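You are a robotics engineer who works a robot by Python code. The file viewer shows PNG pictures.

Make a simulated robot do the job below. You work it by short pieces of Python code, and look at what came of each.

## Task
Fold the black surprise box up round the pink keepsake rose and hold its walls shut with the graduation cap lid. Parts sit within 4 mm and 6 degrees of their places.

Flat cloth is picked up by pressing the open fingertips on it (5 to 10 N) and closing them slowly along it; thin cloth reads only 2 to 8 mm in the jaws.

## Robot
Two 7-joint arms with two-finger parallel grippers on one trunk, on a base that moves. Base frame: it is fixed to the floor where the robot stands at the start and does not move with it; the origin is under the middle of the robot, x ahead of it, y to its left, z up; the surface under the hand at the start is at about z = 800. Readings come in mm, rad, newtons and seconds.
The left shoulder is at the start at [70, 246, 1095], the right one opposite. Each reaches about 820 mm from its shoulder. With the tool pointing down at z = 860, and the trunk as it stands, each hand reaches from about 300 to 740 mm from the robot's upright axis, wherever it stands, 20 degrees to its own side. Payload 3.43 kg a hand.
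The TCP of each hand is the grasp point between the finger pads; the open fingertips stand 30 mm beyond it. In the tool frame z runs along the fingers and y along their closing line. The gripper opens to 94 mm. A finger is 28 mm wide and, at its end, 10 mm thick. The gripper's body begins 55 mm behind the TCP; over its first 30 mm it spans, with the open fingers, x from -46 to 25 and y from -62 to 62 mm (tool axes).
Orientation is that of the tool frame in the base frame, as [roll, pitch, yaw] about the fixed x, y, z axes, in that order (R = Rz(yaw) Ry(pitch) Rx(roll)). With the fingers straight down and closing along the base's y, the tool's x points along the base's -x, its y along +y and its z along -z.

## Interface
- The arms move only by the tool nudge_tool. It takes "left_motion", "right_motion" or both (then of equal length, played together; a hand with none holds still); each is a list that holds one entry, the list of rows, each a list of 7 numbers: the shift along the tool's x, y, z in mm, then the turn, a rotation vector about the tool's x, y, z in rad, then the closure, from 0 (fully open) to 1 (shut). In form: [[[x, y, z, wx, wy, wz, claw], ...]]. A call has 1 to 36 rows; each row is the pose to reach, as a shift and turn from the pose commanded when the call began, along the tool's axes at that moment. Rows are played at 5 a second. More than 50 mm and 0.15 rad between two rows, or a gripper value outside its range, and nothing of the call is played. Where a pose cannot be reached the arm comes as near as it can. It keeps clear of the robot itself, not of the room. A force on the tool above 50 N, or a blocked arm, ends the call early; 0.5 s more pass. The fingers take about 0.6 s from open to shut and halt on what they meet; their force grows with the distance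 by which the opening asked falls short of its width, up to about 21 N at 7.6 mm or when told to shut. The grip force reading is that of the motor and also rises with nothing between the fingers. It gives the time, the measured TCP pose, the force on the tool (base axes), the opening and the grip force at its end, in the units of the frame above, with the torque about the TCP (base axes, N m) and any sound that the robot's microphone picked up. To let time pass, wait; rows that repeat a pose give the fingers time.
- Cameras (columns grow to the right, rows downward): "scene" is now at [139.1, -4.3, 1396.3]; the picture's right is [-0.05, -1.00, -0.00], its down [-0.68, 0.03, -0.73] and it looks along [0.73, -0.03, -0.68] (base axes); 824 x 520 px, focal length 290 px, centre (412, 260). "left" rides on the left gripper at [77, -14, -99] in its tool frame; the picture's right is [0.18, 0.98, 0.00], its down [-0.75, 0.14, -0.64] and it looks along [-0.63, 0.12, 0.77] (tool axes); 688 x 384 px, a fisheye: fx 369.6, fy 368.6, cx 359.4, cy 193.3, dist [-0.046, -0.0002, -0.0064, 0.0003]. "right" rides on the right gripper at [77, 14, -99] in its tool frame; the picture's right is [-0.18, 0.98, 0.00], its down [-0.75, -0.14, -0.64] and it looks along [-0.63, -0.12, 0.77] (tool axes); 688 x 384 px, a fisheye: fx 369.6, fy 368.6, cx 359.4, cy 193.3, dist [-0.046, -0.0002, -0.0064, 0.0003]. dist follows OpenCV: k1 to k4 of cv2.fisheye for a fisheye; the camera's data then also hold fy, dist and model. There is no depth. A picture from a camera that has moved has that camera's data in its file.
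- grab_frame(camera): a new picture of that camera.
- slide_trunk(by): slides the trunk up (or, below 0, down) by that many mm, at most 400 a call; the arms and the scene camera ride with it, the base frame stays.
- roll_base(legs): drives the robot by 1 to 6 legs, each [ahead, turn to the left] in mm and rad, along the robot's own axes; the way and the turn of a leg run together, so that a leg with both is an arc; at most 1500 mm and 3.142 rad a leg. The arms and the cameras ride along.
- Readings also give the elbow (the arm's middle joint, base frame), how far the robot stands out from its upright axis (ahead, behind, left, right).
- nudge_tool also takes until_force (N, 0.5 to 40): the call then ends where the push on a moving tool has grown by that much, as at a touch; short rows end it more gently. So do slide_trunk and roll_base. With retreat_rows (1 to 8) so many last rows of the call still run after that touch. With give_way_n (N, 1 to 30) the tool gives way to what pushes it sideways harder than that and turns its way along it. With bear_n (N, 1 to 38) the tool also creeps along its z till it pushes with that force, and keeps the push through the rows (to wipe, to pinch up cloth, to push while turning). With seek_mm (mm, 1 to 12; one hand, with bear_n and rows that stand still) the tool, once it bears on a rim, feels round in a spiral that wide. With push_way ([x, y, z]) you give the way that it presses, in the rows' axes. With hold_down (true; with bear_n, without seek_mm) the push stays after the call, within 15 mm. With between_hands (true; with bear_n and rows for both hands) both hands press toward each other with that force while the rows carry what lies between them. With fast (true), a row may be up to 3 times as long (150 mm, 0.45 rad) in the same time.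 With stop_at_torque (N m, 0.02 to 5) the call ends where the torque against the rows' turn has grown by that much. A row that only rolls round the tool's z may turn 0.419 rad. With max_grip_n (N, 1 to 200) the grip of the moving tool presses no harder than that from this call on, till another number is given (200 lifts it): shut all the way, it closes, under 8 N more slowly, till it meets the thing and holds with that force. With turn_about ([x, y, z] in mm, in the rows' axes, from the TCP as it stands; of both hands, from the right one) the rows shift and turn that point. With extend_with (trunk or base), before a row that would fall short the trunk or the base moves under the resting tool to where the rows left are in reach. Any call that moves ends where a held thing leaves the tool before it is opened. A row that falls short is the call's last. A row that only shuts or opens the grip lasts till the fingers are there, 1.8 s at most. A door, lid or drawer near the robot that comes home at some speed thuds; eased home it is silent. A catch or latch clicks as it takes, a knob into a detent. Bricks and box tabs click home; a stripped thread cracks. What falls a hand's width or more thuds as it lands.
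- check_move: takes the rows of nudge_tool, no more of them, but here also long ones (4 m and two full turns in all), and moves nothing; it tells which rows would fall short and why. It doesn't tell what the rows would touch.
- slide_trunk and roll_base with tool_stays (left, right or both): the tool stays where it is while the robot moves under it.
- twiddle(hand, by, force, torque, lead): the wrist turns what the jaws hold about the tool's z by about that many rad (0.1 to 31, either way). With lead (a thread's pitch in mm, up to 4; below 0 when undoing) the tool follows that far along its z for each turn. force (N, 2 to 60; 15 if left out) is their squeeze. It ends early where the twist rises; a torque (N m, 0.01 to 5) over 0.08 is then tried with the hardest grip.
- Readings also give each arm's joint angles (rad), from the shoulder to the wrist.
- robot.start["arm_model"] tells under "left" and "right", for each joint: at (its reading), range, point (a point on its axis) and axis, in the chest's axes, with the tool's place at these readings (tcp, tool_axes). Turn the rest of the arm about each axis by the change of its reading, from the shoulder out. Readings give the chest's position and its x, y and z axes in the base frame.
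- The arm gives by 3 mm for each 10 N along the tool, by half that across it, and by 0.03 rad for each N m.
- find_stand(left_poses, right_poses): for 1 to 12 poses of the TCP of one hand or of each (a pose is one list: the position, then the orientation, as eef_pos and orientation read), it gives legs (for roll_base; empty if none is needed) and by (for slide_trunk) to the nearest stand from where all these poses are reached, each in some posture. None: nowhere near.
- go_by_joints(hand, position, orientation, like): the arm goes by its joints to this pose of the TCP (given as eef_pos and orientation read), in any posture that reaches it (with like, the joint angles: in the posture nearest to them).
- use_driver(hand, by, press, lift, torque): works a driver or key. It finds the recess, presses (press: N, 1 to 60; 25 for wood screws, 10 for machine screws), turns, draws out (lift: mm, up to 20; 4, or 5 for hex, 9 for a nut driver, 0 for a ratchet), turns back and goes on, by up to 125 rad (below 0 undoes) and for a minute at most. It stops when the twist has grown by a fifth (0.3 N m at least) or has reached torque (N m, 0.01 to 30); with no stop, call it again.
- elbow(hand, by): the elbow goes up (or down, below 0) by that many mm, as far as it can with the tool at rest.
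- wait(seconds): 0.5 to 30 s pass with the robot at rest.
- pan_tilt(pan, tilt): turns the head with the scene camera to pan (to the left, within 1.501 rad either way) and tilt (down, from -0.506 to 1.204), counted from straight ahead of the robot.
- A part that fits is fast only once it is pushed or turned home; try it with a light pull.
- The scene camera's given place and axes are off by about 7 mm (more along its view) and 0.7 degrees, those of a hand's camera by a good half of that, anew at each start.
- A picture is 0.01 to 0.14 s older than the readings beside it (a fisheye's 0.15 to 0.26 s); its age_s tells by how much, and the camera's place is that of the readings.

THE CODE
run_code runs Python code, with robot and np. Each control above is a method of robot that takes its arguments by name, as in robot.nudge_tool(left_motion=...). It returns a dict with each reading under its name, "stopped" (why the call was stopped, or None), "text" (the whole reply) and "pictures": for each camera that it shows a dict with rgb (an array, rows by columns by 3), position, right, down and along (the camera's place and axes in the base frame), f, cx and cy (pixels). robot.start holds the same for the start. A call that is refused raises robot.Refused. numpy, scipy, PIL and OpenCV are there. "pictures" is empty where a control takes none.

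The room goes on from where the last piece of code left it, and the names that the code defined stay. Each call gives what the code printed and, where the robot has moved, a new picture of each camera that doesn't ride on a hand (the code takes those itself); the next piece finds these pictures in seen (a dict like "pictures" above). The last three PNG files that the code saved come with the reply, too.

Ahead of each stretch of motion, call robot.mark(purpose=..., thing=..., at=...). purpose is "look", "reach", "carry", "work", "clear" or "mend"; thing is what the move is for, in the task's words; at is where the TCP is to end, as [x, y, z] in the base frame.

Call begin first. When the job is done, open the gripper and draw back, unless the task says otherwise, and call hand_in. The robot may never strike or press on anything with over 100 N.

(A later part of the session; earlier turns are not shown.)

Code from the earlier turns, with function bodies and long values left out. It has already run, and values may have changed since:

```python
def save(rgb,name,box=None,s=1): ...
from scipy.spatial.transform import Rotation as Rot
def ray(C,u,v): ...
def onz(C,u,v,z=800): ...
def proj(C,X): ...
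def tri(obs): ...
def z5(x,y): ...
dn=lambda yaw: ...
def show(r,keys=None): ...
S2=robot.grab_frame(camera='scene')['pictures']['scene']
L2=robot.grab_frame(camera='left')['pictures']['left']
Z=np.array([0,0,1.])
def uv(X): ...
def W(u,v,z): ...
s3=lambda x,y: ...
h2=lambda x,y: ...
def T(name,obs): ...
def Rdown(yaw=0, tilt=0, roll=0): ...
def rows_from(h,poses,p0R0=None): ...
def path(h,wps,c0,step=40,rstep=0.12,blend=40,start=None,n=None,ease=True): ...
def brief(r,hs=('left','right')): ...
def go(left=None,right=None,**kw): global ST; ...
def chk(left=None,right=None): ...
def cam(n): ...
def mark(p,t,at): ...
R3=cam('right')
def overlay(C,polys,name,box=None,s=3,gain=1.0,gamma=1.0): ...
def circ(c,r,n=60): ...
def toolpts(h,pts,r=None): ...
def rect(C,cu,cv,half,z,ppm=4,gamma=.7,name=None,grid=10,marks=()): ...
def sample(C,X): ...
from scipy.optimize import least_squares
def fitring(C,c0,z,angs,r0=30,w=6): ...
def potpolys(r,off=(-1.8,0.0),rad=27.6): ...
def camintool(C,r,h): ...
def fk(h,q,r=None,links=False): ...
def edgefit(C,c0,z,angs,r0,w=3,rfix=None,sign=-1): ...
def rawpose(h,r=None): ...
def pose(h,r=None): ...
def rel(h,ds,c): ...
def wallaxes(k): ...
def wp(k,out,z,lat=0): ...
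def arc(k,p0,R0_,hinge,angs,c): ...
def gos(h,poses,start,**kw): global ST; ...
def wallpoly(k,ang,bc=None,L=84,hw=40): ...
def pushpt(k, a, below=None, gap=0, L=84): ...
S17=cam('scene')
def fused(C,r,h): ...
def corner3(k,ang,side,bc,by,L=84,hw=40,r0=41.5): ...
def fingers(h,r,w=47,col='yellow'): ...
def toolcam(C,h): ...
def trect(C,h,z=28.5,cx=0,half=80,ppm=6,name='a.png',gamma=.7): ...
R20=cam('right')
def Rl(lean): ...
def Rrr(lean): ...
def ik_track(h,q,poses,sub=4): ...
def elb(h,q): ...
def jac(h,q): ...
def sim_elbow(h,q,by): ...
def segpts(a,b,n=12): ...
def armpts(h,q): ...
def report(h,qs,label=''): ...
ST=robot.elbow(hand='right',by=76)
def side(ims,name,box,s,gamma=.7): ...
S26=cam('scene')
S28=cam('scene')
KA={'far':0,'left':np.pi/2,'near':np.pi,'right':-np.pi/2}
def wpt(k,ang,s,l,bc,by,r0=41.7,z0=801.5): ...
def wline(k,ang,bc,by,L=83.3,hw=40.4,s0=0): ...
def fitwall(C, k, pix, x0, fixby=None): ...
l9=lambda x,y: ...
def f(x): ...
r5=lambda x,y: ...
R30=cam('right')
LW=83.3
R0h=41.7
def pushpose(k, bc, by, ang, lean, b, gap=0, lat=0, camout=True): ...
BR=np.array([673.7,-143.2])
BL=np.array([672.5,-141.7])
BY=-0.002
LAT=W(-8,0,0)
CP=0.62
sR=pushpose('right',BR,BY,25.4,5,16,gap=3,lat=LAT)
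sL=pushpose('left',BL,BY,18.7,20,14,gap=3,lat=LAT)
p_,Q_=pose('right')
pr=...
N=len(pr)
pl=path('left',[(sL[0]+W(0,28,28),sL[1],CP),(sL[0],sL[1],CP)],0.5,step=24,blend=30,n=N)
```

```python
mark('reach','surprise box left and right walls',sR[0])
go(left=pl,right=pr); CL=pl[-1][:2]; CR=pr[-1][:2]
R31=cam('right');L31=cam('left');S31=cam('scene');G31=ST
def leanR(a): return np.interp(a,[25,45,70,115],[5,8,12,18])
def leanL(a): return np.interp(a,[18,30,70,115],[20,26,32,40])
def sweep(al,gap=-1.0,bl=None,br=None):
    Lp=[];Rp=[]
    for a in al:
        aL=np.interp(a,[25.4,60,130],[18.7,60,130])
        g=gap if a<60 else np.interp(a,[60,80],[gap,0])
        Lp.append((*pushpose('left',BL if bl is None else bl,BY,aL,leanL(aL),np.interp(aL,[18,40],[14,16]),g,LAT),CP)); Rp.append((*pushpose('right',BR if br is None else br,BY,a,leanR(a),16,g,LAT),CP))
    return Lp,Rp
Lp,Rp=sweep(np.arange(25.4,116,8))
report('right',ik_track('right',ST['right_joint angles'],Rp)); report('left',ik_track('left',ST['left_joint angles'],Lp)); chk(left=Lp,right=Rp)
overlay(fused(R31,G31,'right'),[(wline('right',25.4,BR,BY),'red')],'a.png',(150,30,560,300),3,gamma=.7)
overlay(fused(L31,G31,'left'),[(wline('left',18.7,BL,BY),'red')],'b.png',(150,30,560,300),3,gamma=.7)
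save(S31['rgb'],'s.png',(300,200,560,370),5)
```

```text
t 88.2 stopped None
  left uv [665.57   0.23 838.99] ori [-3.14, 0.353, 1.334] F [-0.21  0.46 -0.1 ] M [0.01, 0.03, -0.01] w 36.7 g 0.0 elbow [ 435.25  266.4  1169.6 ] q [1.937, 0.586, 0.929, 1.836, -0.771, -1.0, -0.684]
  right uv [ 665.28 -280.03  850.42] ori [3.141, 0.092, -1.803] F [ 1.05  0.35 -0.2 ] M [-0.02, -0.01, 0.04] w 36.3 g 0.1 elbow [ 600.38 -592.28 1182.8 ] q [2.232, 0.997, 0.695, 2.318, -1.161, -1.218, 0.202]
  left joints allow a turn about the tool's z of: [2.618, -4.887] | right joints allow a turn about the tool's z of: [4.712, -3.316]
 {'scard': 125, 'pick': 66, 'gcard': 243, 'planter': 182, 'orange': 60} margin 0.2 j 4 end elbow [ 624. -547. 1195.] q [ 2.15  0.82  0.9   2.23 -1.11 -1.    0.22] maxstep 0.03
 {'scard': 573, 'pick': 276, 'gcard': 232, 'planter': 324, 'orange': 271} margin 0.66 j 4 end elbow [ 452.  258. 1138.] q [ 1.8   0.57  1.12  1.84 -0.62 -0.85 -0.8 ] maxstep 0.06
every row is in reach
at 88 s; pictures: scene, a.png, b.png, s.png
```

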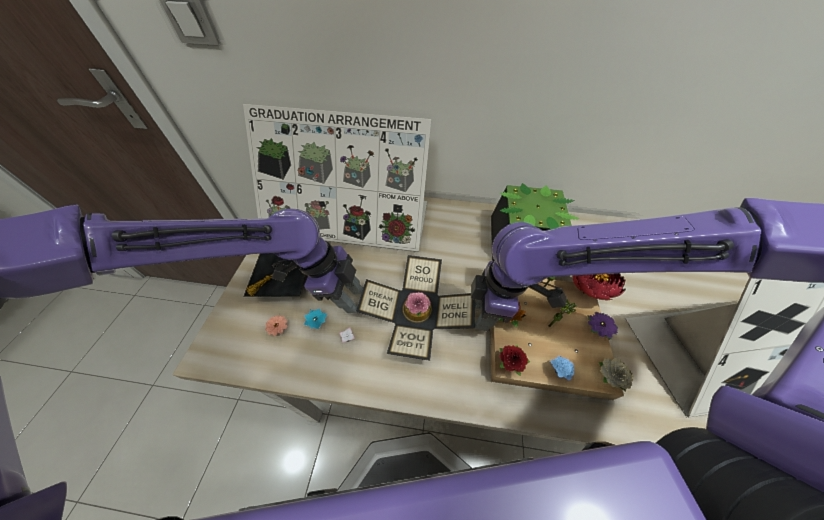

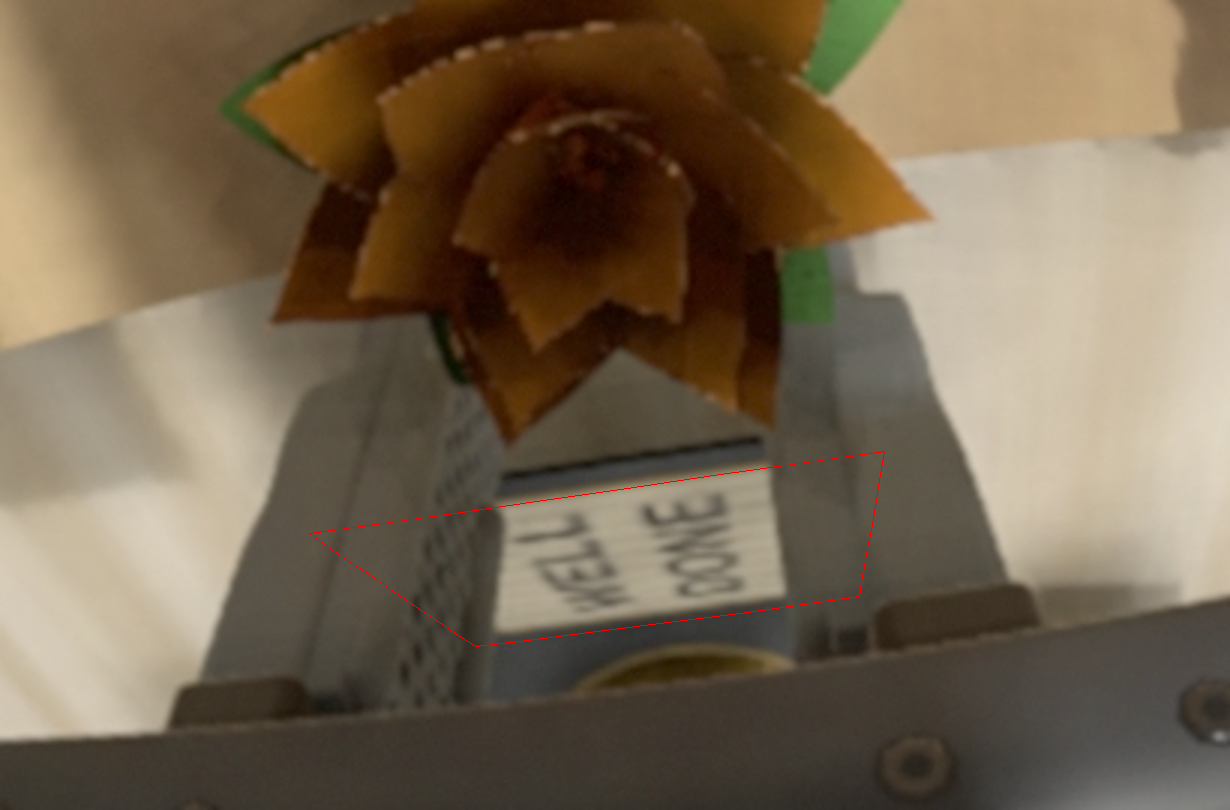

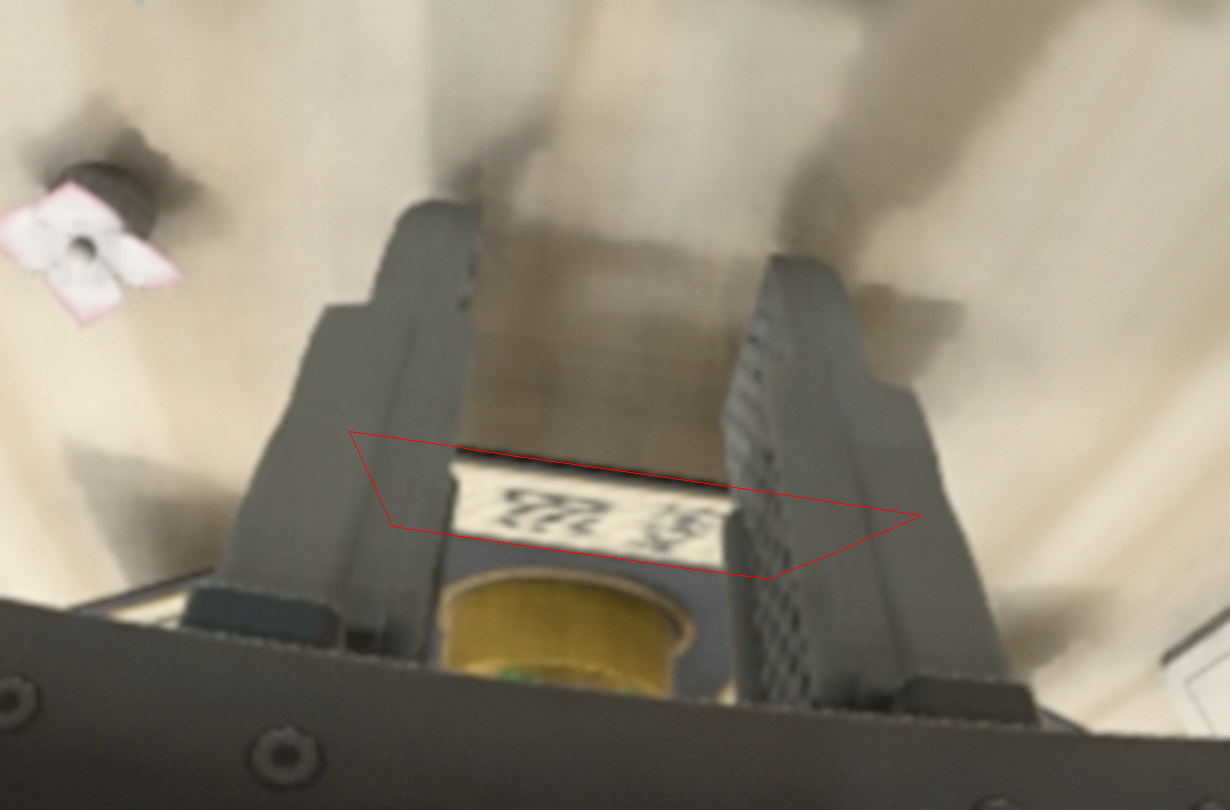

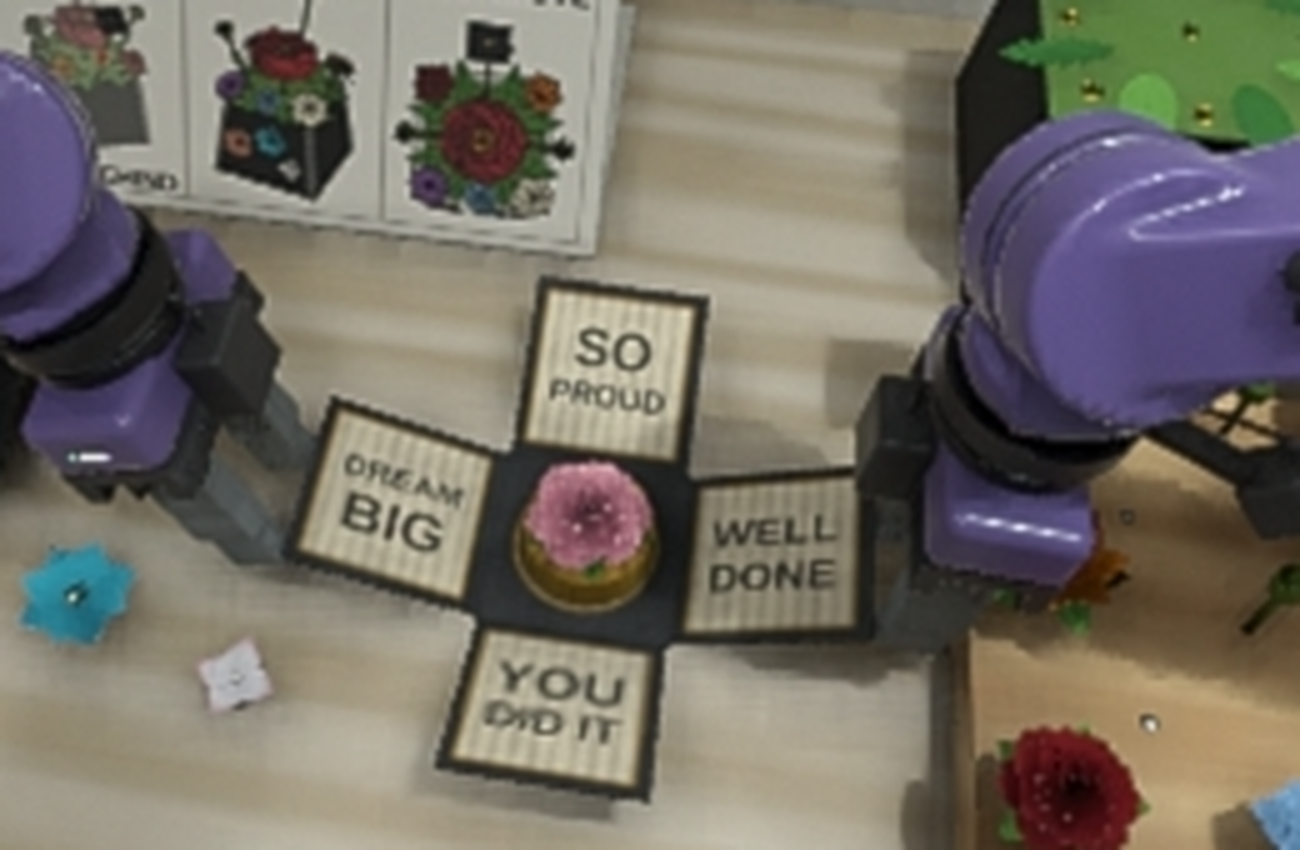

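```python
def go2(Lp,Rp,**kw):
    global ST,CL,CR
    ST=robot.nudge_tool(left_motion=[rows_from('left',Lp,CL)],right_motion=[rows_from('right',Rp,CR)],**kw); brief(ST)
    if ST['stopped'] is None: CL=Lp[-1][:2];CR=Rp[-1][:2]
    else: CL=pose('left');CR=pose('right')
def sweep(al,gap=-1.0,dz=-1.5):
    Lp=[];Rp=[]
    for a in al:
        aL=np.interp(a,[23.5,60,130],[18.7,60,130])
        g=gap if a<60 else np.interp(a,[60,80],[gap,0])
        Lp.append((*pushpose('left',BL,BY,aL,leanL(aL),np.interp(aL,[18,40],[14,16]),g,LAT+Z*dz),CP)); Rp.append((*pushpose('right',BR,BY,a,leanR(a),16,g,LAT+Z*dz),CP))
    return Lp,Rp
L0_,R0_=sweep([23.5],gap=0.5)
Lp,Rp=sweep([24.5,28,33,39,46,53,60,65])
mark('work','surprise box left and right walls',sweep([115])[1][0][0])
go2(L0_+Lp,R0_+Rp)
R32=cam('right');L32=cam('left');S32=cam('scene');G32=ST
overlay(fused(R32,G32,'right'),[(wline('right',65,BR,BY),'red')],'a.png',(150,30,560,300),3,gamma=.7)
overlay(fused(L32,G32,'left'),[(wline('left',65,BL,BY),'red')],'b.png',(150,30,560,300),3,gamma=.7)
save(S32['rgb'],'s.png',(300,200,560,370),5)
```

```text
t 90.5 stopped None
  left uv [663.86 -45.78 878.48] ori [-3.141, 0.544, 1.334] F [ 0.68  0.16 -0.8 ] M [0.01, -0.01, 0.03] w 36.7 g 0.1 elbow [ 434.65  271.09 1158.9 ] q [1.892, 0.618, 1.054, 1.857, -0.654, -0.969, -0.738]
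  right uv [ 666.59 -238.32  887.81] ori [3.14, 0.195, -1.806] F [ 0.31 -0.85  0.4 ] M [0.01, 0.0, -0.02] w 36.3 g 0.1 elbow [ 601.83 -582.38 1193.7 ] q [2.239, 0.948, 0.808, 2.292, -1.058, -1.168, 0.192]
  left joints allow a turn about the tool's z of: [2.618, -4.887] | right joints allow a turn about the tool's z of: [4.712, -3.316]
at 91 s; pictures: scene, a.png, b.png, s.png
```

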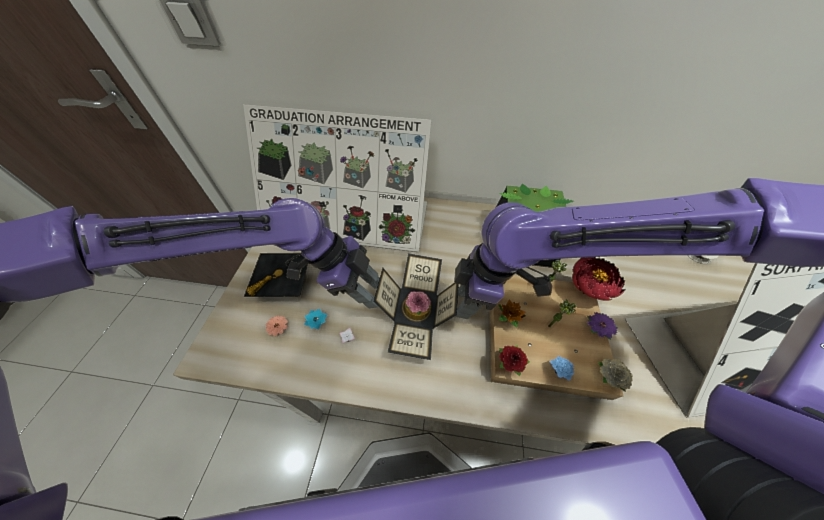

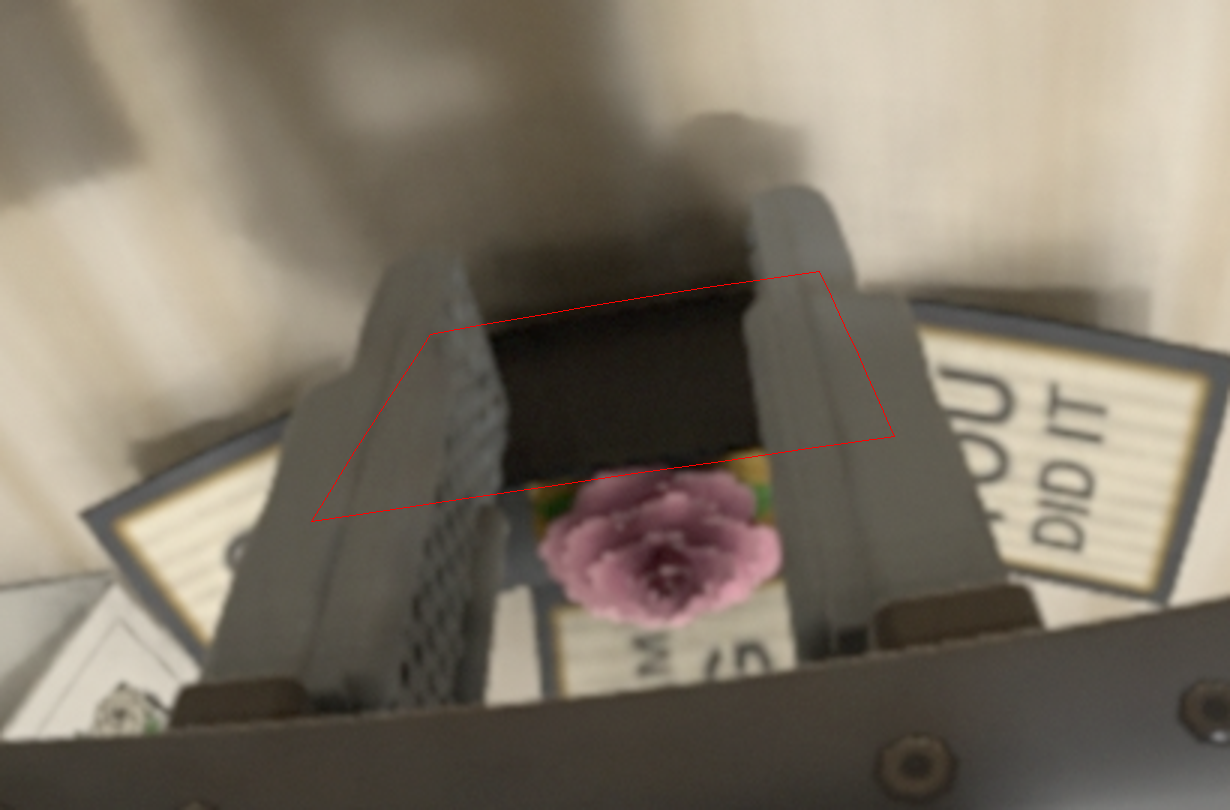

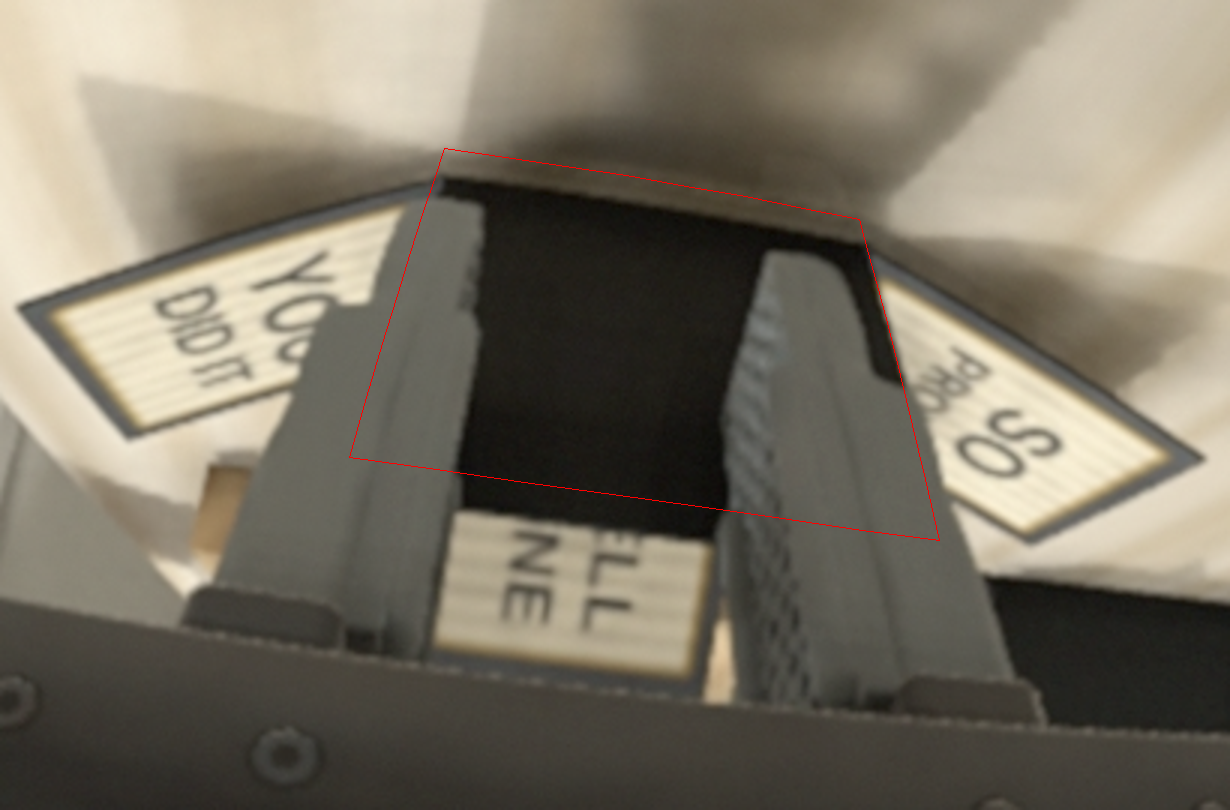

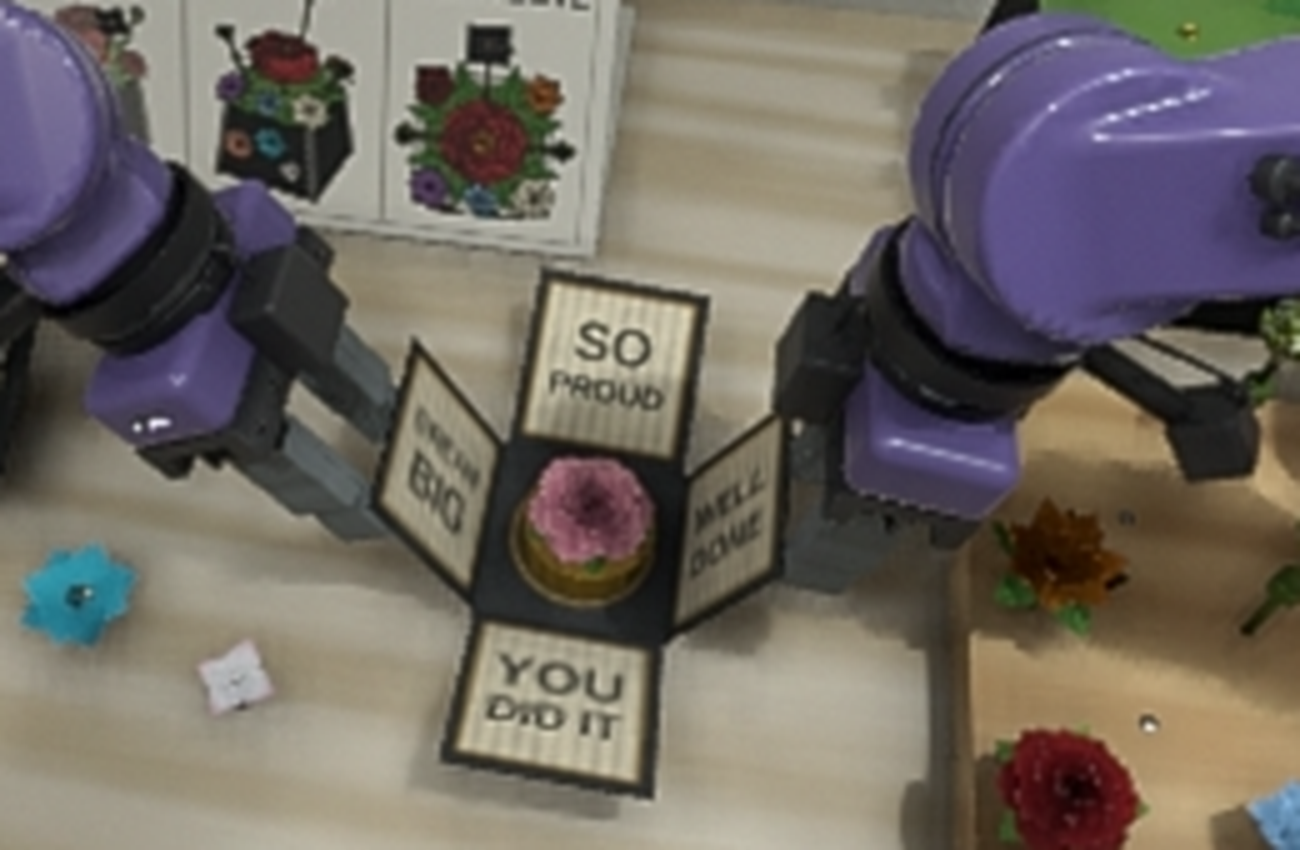

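```python
def sweep2(al,bl,br,dz=-1.5):
    Lp=[(*pushpose('left',BL,BY,a,leanL(a),b,0,LAT+Z*dz),CP) for a,b in zip(al,bl)]
    Rp=[(*pushpose('right',BR,BY,a,leanR(a),b,0,LAT+Z*dz),CP) for a,b in zip(al,br)]
    return Lp,Rp
Lp,Rp=sweep2([67,71,77,84,91,98,103,105],[21,25,25.5,26,26,26,26,26],[18,19,20,21,22,23,24,24])
chk(left=Lp,right=Rp)
go2(Lp,Rp)
R33=cam('right');L33=cam('left');S33=cam('scene');G33=ST
overlay(fused(R33,G33,'right'),[(wline('right',105,BR,BY),'red')],'a.png',(150,0,560,300),3,gamma=.6)
overlay(fused(L33,G33,'left'),[(wline('left',105,BL,BY),'red')],'b.png',(150,0,560,300),3,gamma=.6)
save(S33['rgb'],'s.png',(340,220,500,370),7)
```

```text
every row is in reach
t 92.7 stopped None
  left uv [666.92 -81.39 869.96] ori [3.141, 0.658, 1.334] F [ 0.42 10.79 -0.6 ] M [0.19, -0.03, -0.04] w 36.7 g 0.1 elbow [ 448.87  259.25 1137.7 ] q [1.806, 0.576, 1.101, 1.833, -0.635, -0.869, -0.799]
  right uv [ 666.98 -197.24  882.21] ori [3.142, 0.282, -1.808] F [ -1.03 -11.24   0.4 ] M [-0.28, 0.05, 0.01] w 36.3 g 0.0 elbow [ 620.43 -556.79 1192.3 ] q [2.157, 0.857, 0.876, 2.246, -1.108, -1.037, 0.213]
  left joints allow a turn about the tool's z of: [2.618, -5.061] | right joints allow a turn about the tool's z of: [4.712, -3.316]
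at 93 s; pictures: scene, a.png, b.png, s.png
```

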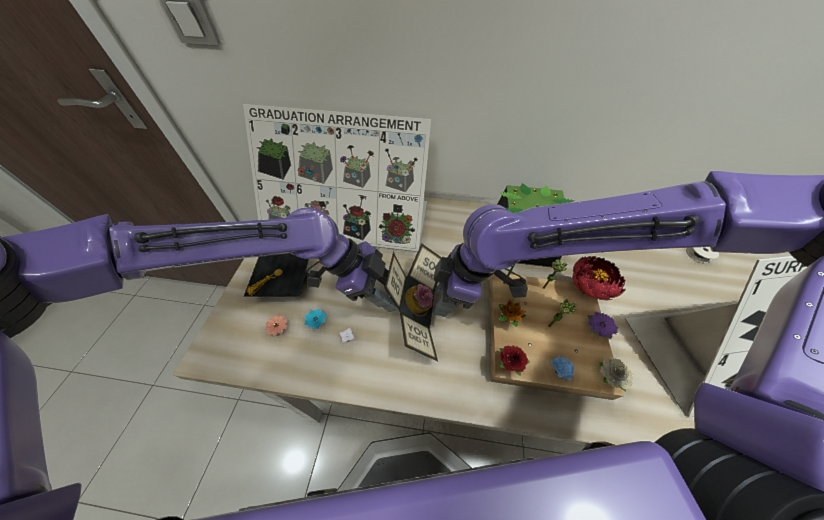

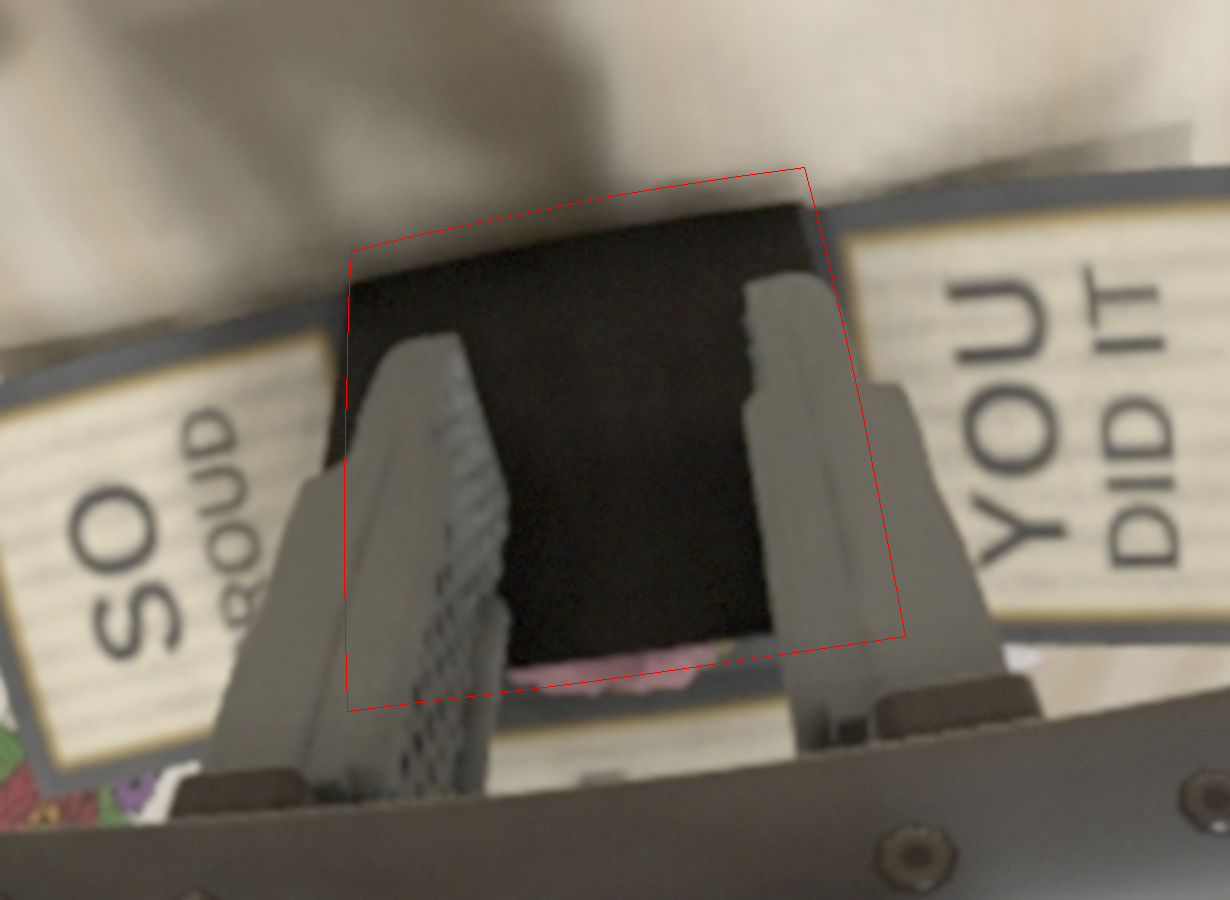

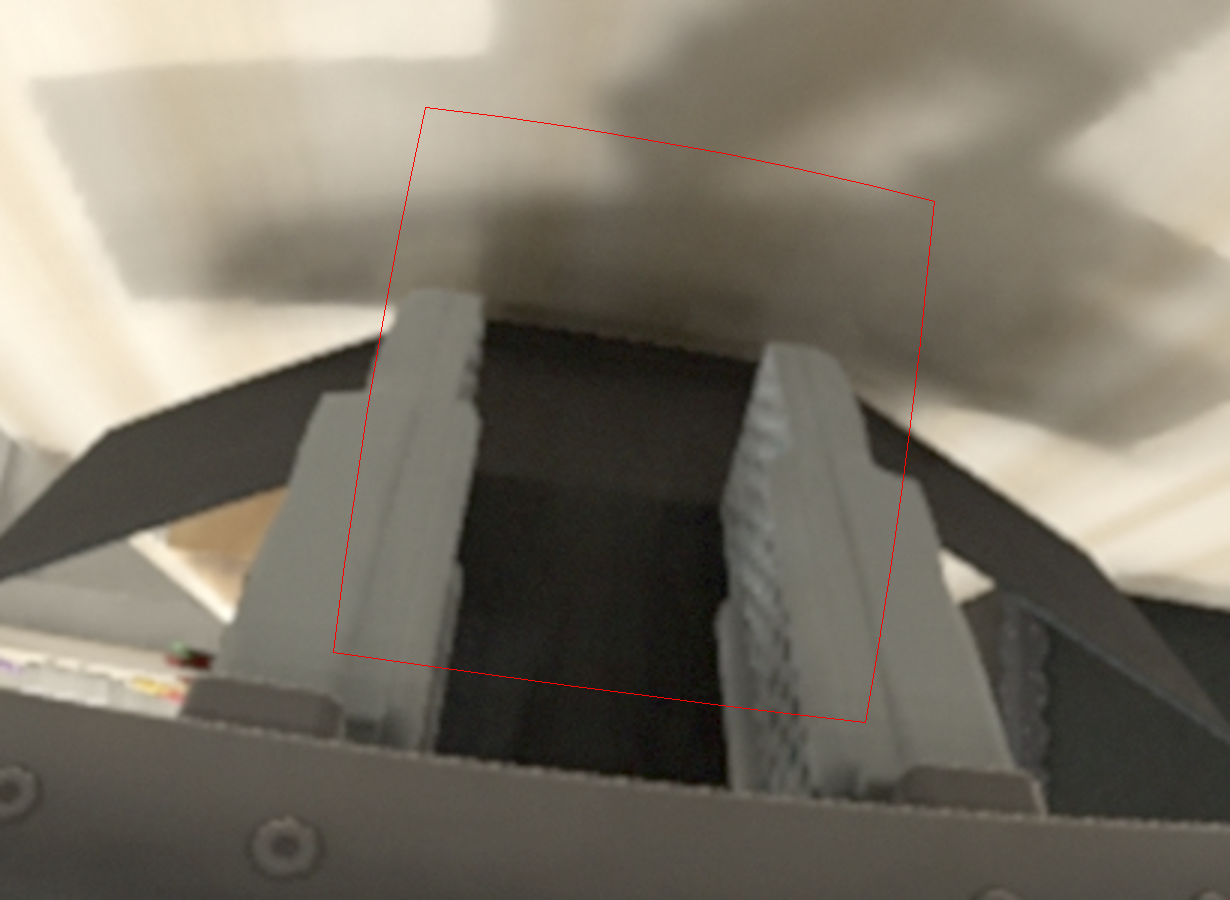

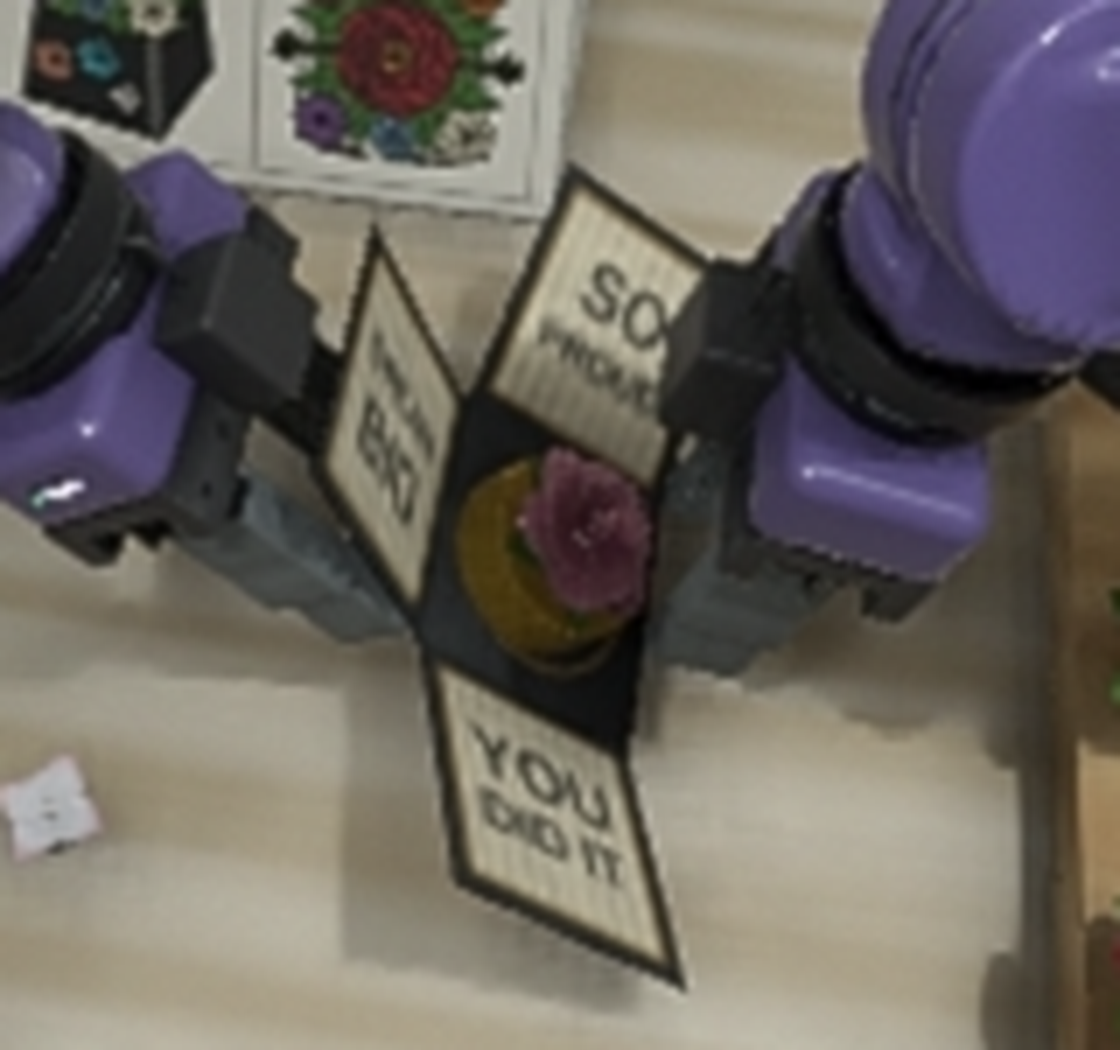

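```python
def scn(C):
    D=dict(C); D['position']=np.array(C['position'])-W(4.0,3.0,0); return D
s7=lambda x,y:(340+x/7-.5,220+y/7-.5)
def tilted(k,ang,s,l,bc,by,al):
    X=wpt(k,ang,s,l,bc,by); hg=wpt('right',0,0,0,bc,by)[0]; ax=W(np.cos(by),np.sin(by),0)
    return hg+Rot.from_rotvec(ax*np.radians(al)).apply(X-hg)
obs=[('left',83.3,-40.4,s7(375,225)),('left',83.3,40.4,s7(315,468)),('left',0,41,s7(415,630)),('left',0,-41,s7(468,395)),
     ('near',83.3,-40.4,s7(455,882)),('near',83.3,40.4,s7(685,990)),('near',0,41,s7(628,755)),('far',83.3,40.4,s7(570,163))]
def f(x): return np.concatenate([proj(scn(S33),tilted(k,{'left':x[4],'near':x[5],'far':x[6]}[k],s,l,x[:2],x[2],x[3]))[0]-np.array(p) for k,s,l,p in obs])
o=least_squares(f,[673,-143,0,35,30,25,22]); print(o.x,np.abs(o.fun).max())
print('left hinge',uv(tilted('left',0,0,0,o.x[:2],o.x[2],o.x[3])[0]),'left top',uv(tilted('left',o.x[4],83,0,o.x[:2],o.x[2],o.x[3])[0]),'right hinge',uv(tilted('right',0,0,0,o.x[:2],o.x[2],o.x[3])[0]))
for h in('left','right'):
    p,Q=pose(h); print(h,'tip corner',uv(p+Q.apply([-14,0,30])))
save(R33['rgb'],'r.png',s=2); save(L33['rgb'],'l.png',s=2)
```

```text
[ 676.59 -133.21   -0.     43.12   29.22   22.38   21.27] 1.3606884411045144
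left hinge [ 676.64 -114.04  858.51] left top [676.7  -88.86 937.6 ] right hinge [ 676.49 -174.91  801.5 ]
left tip corner [ 666.84 -110.81  854.77]
right tip corner [ 667.04 -175.46  857.28]
at 93 s; pictures: r.png, l.png
```

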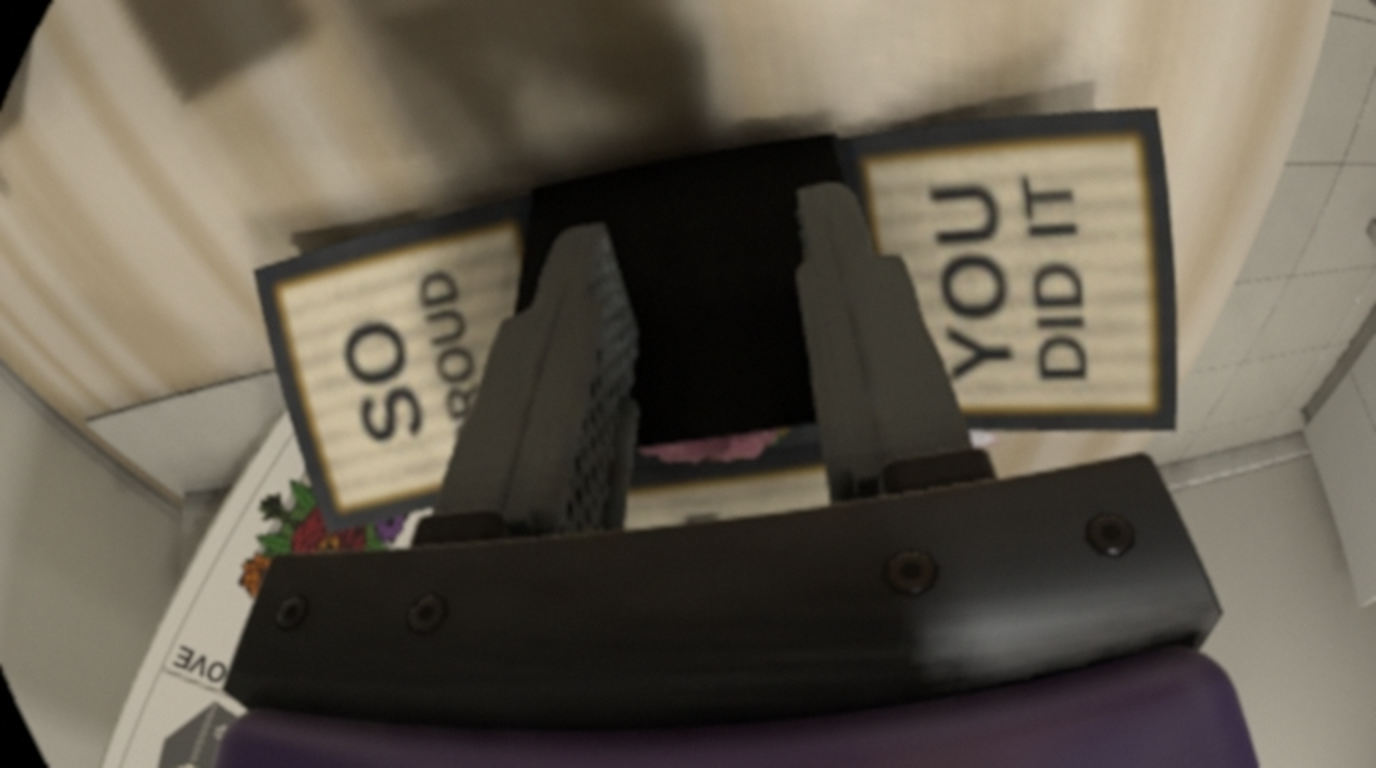

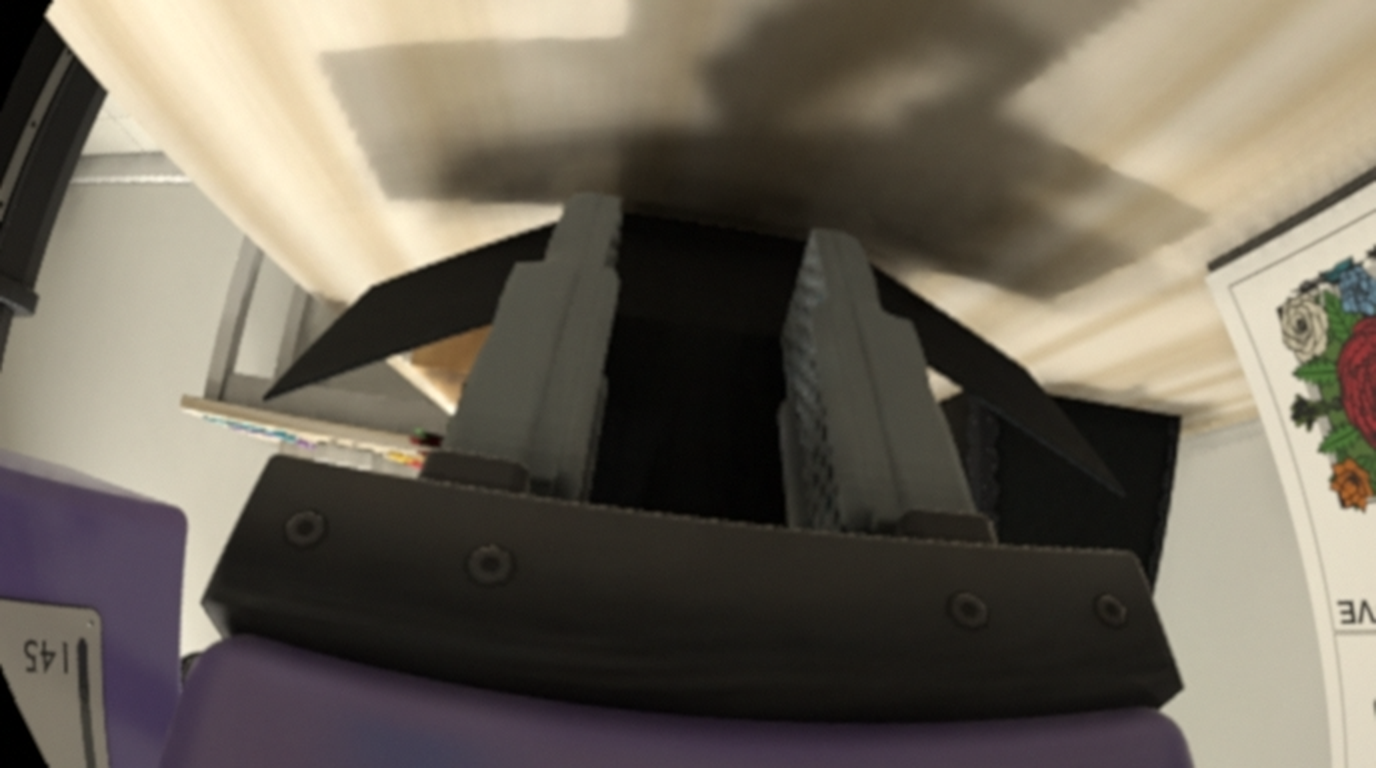

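```python
al=[103,100,96,92,87,82,76,70,64,58,52,46,40,34,28,24]
bl=np.interp(al,[24,40,65,105],[18,22,26,26])
Lp=[(*pushpose('left',BL,BY,a,leanL(a),b,np.interp(a,[24,50],[6,0]),LAT+Z*-1.5),CP) for a,b in zip(al,bl)]
ar=np.interp(np.arange(len(al)),[0,3,10,15],[104,100,97,92])
Rp=[(*pushpose('right',BR,BY,a,leanR(105),24,0,LAT+Z*-1.5),CP) for a in ar]
print([uv(p+Q.apply([14,0,30])).round()[1:] for p,Q,_ in Lp[-4:]])
mark('mend','surprise box',Lp[-1][0])
go2(Lp,Rp)
R34=cam('right');L34=cam('left');S34=cam('scene');G34=ST
save(R34['rgb'],'r.png',(150,0,560,300),3); save(L34['rgb'],'l.png',(150,0,560,300),3)
save(S34['rgb'],'s.png',(340,220,500,370),7)
```

```text
[array([-19., 820.]), array([-11., 814.]), array([ -4., 809.]), array([  1., 805.])]
t 96.4 stopped None
  left uv [664.97  -2.32 839.13] ori [3.137, 0.401, 1.337] F [-0.39 -0.5  -0.3 ] M [0.01, 0.0, 0.0] w 36.6 g 0.0 elbow [ 435.31  269.6  1161.8 ] q [1.908, 0.616, 0.946, 1.84, -0.766, -0.974, -0.723]
  right uv [ 666.84 -207.18  886.82] ori [3.141, 0.294, -1.806] F [ 0.17 -0.27 -0.1 ] M [-0.01, -0.03, -0.01] w 36.3 g 0.0 elbow [ 611.55 -572.67 1192.3 ] q [2.176, 0.906, 0.859, 2.269, -1.11, -1.044, 0.188]
  left joints allow a turn about the tool's z of: [2.618, -5.061] | right joints allow a turn about the tool's z of: [4.712, -3.316]
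at 97 s; pictures: scene, r.png, l.png, s.png
```

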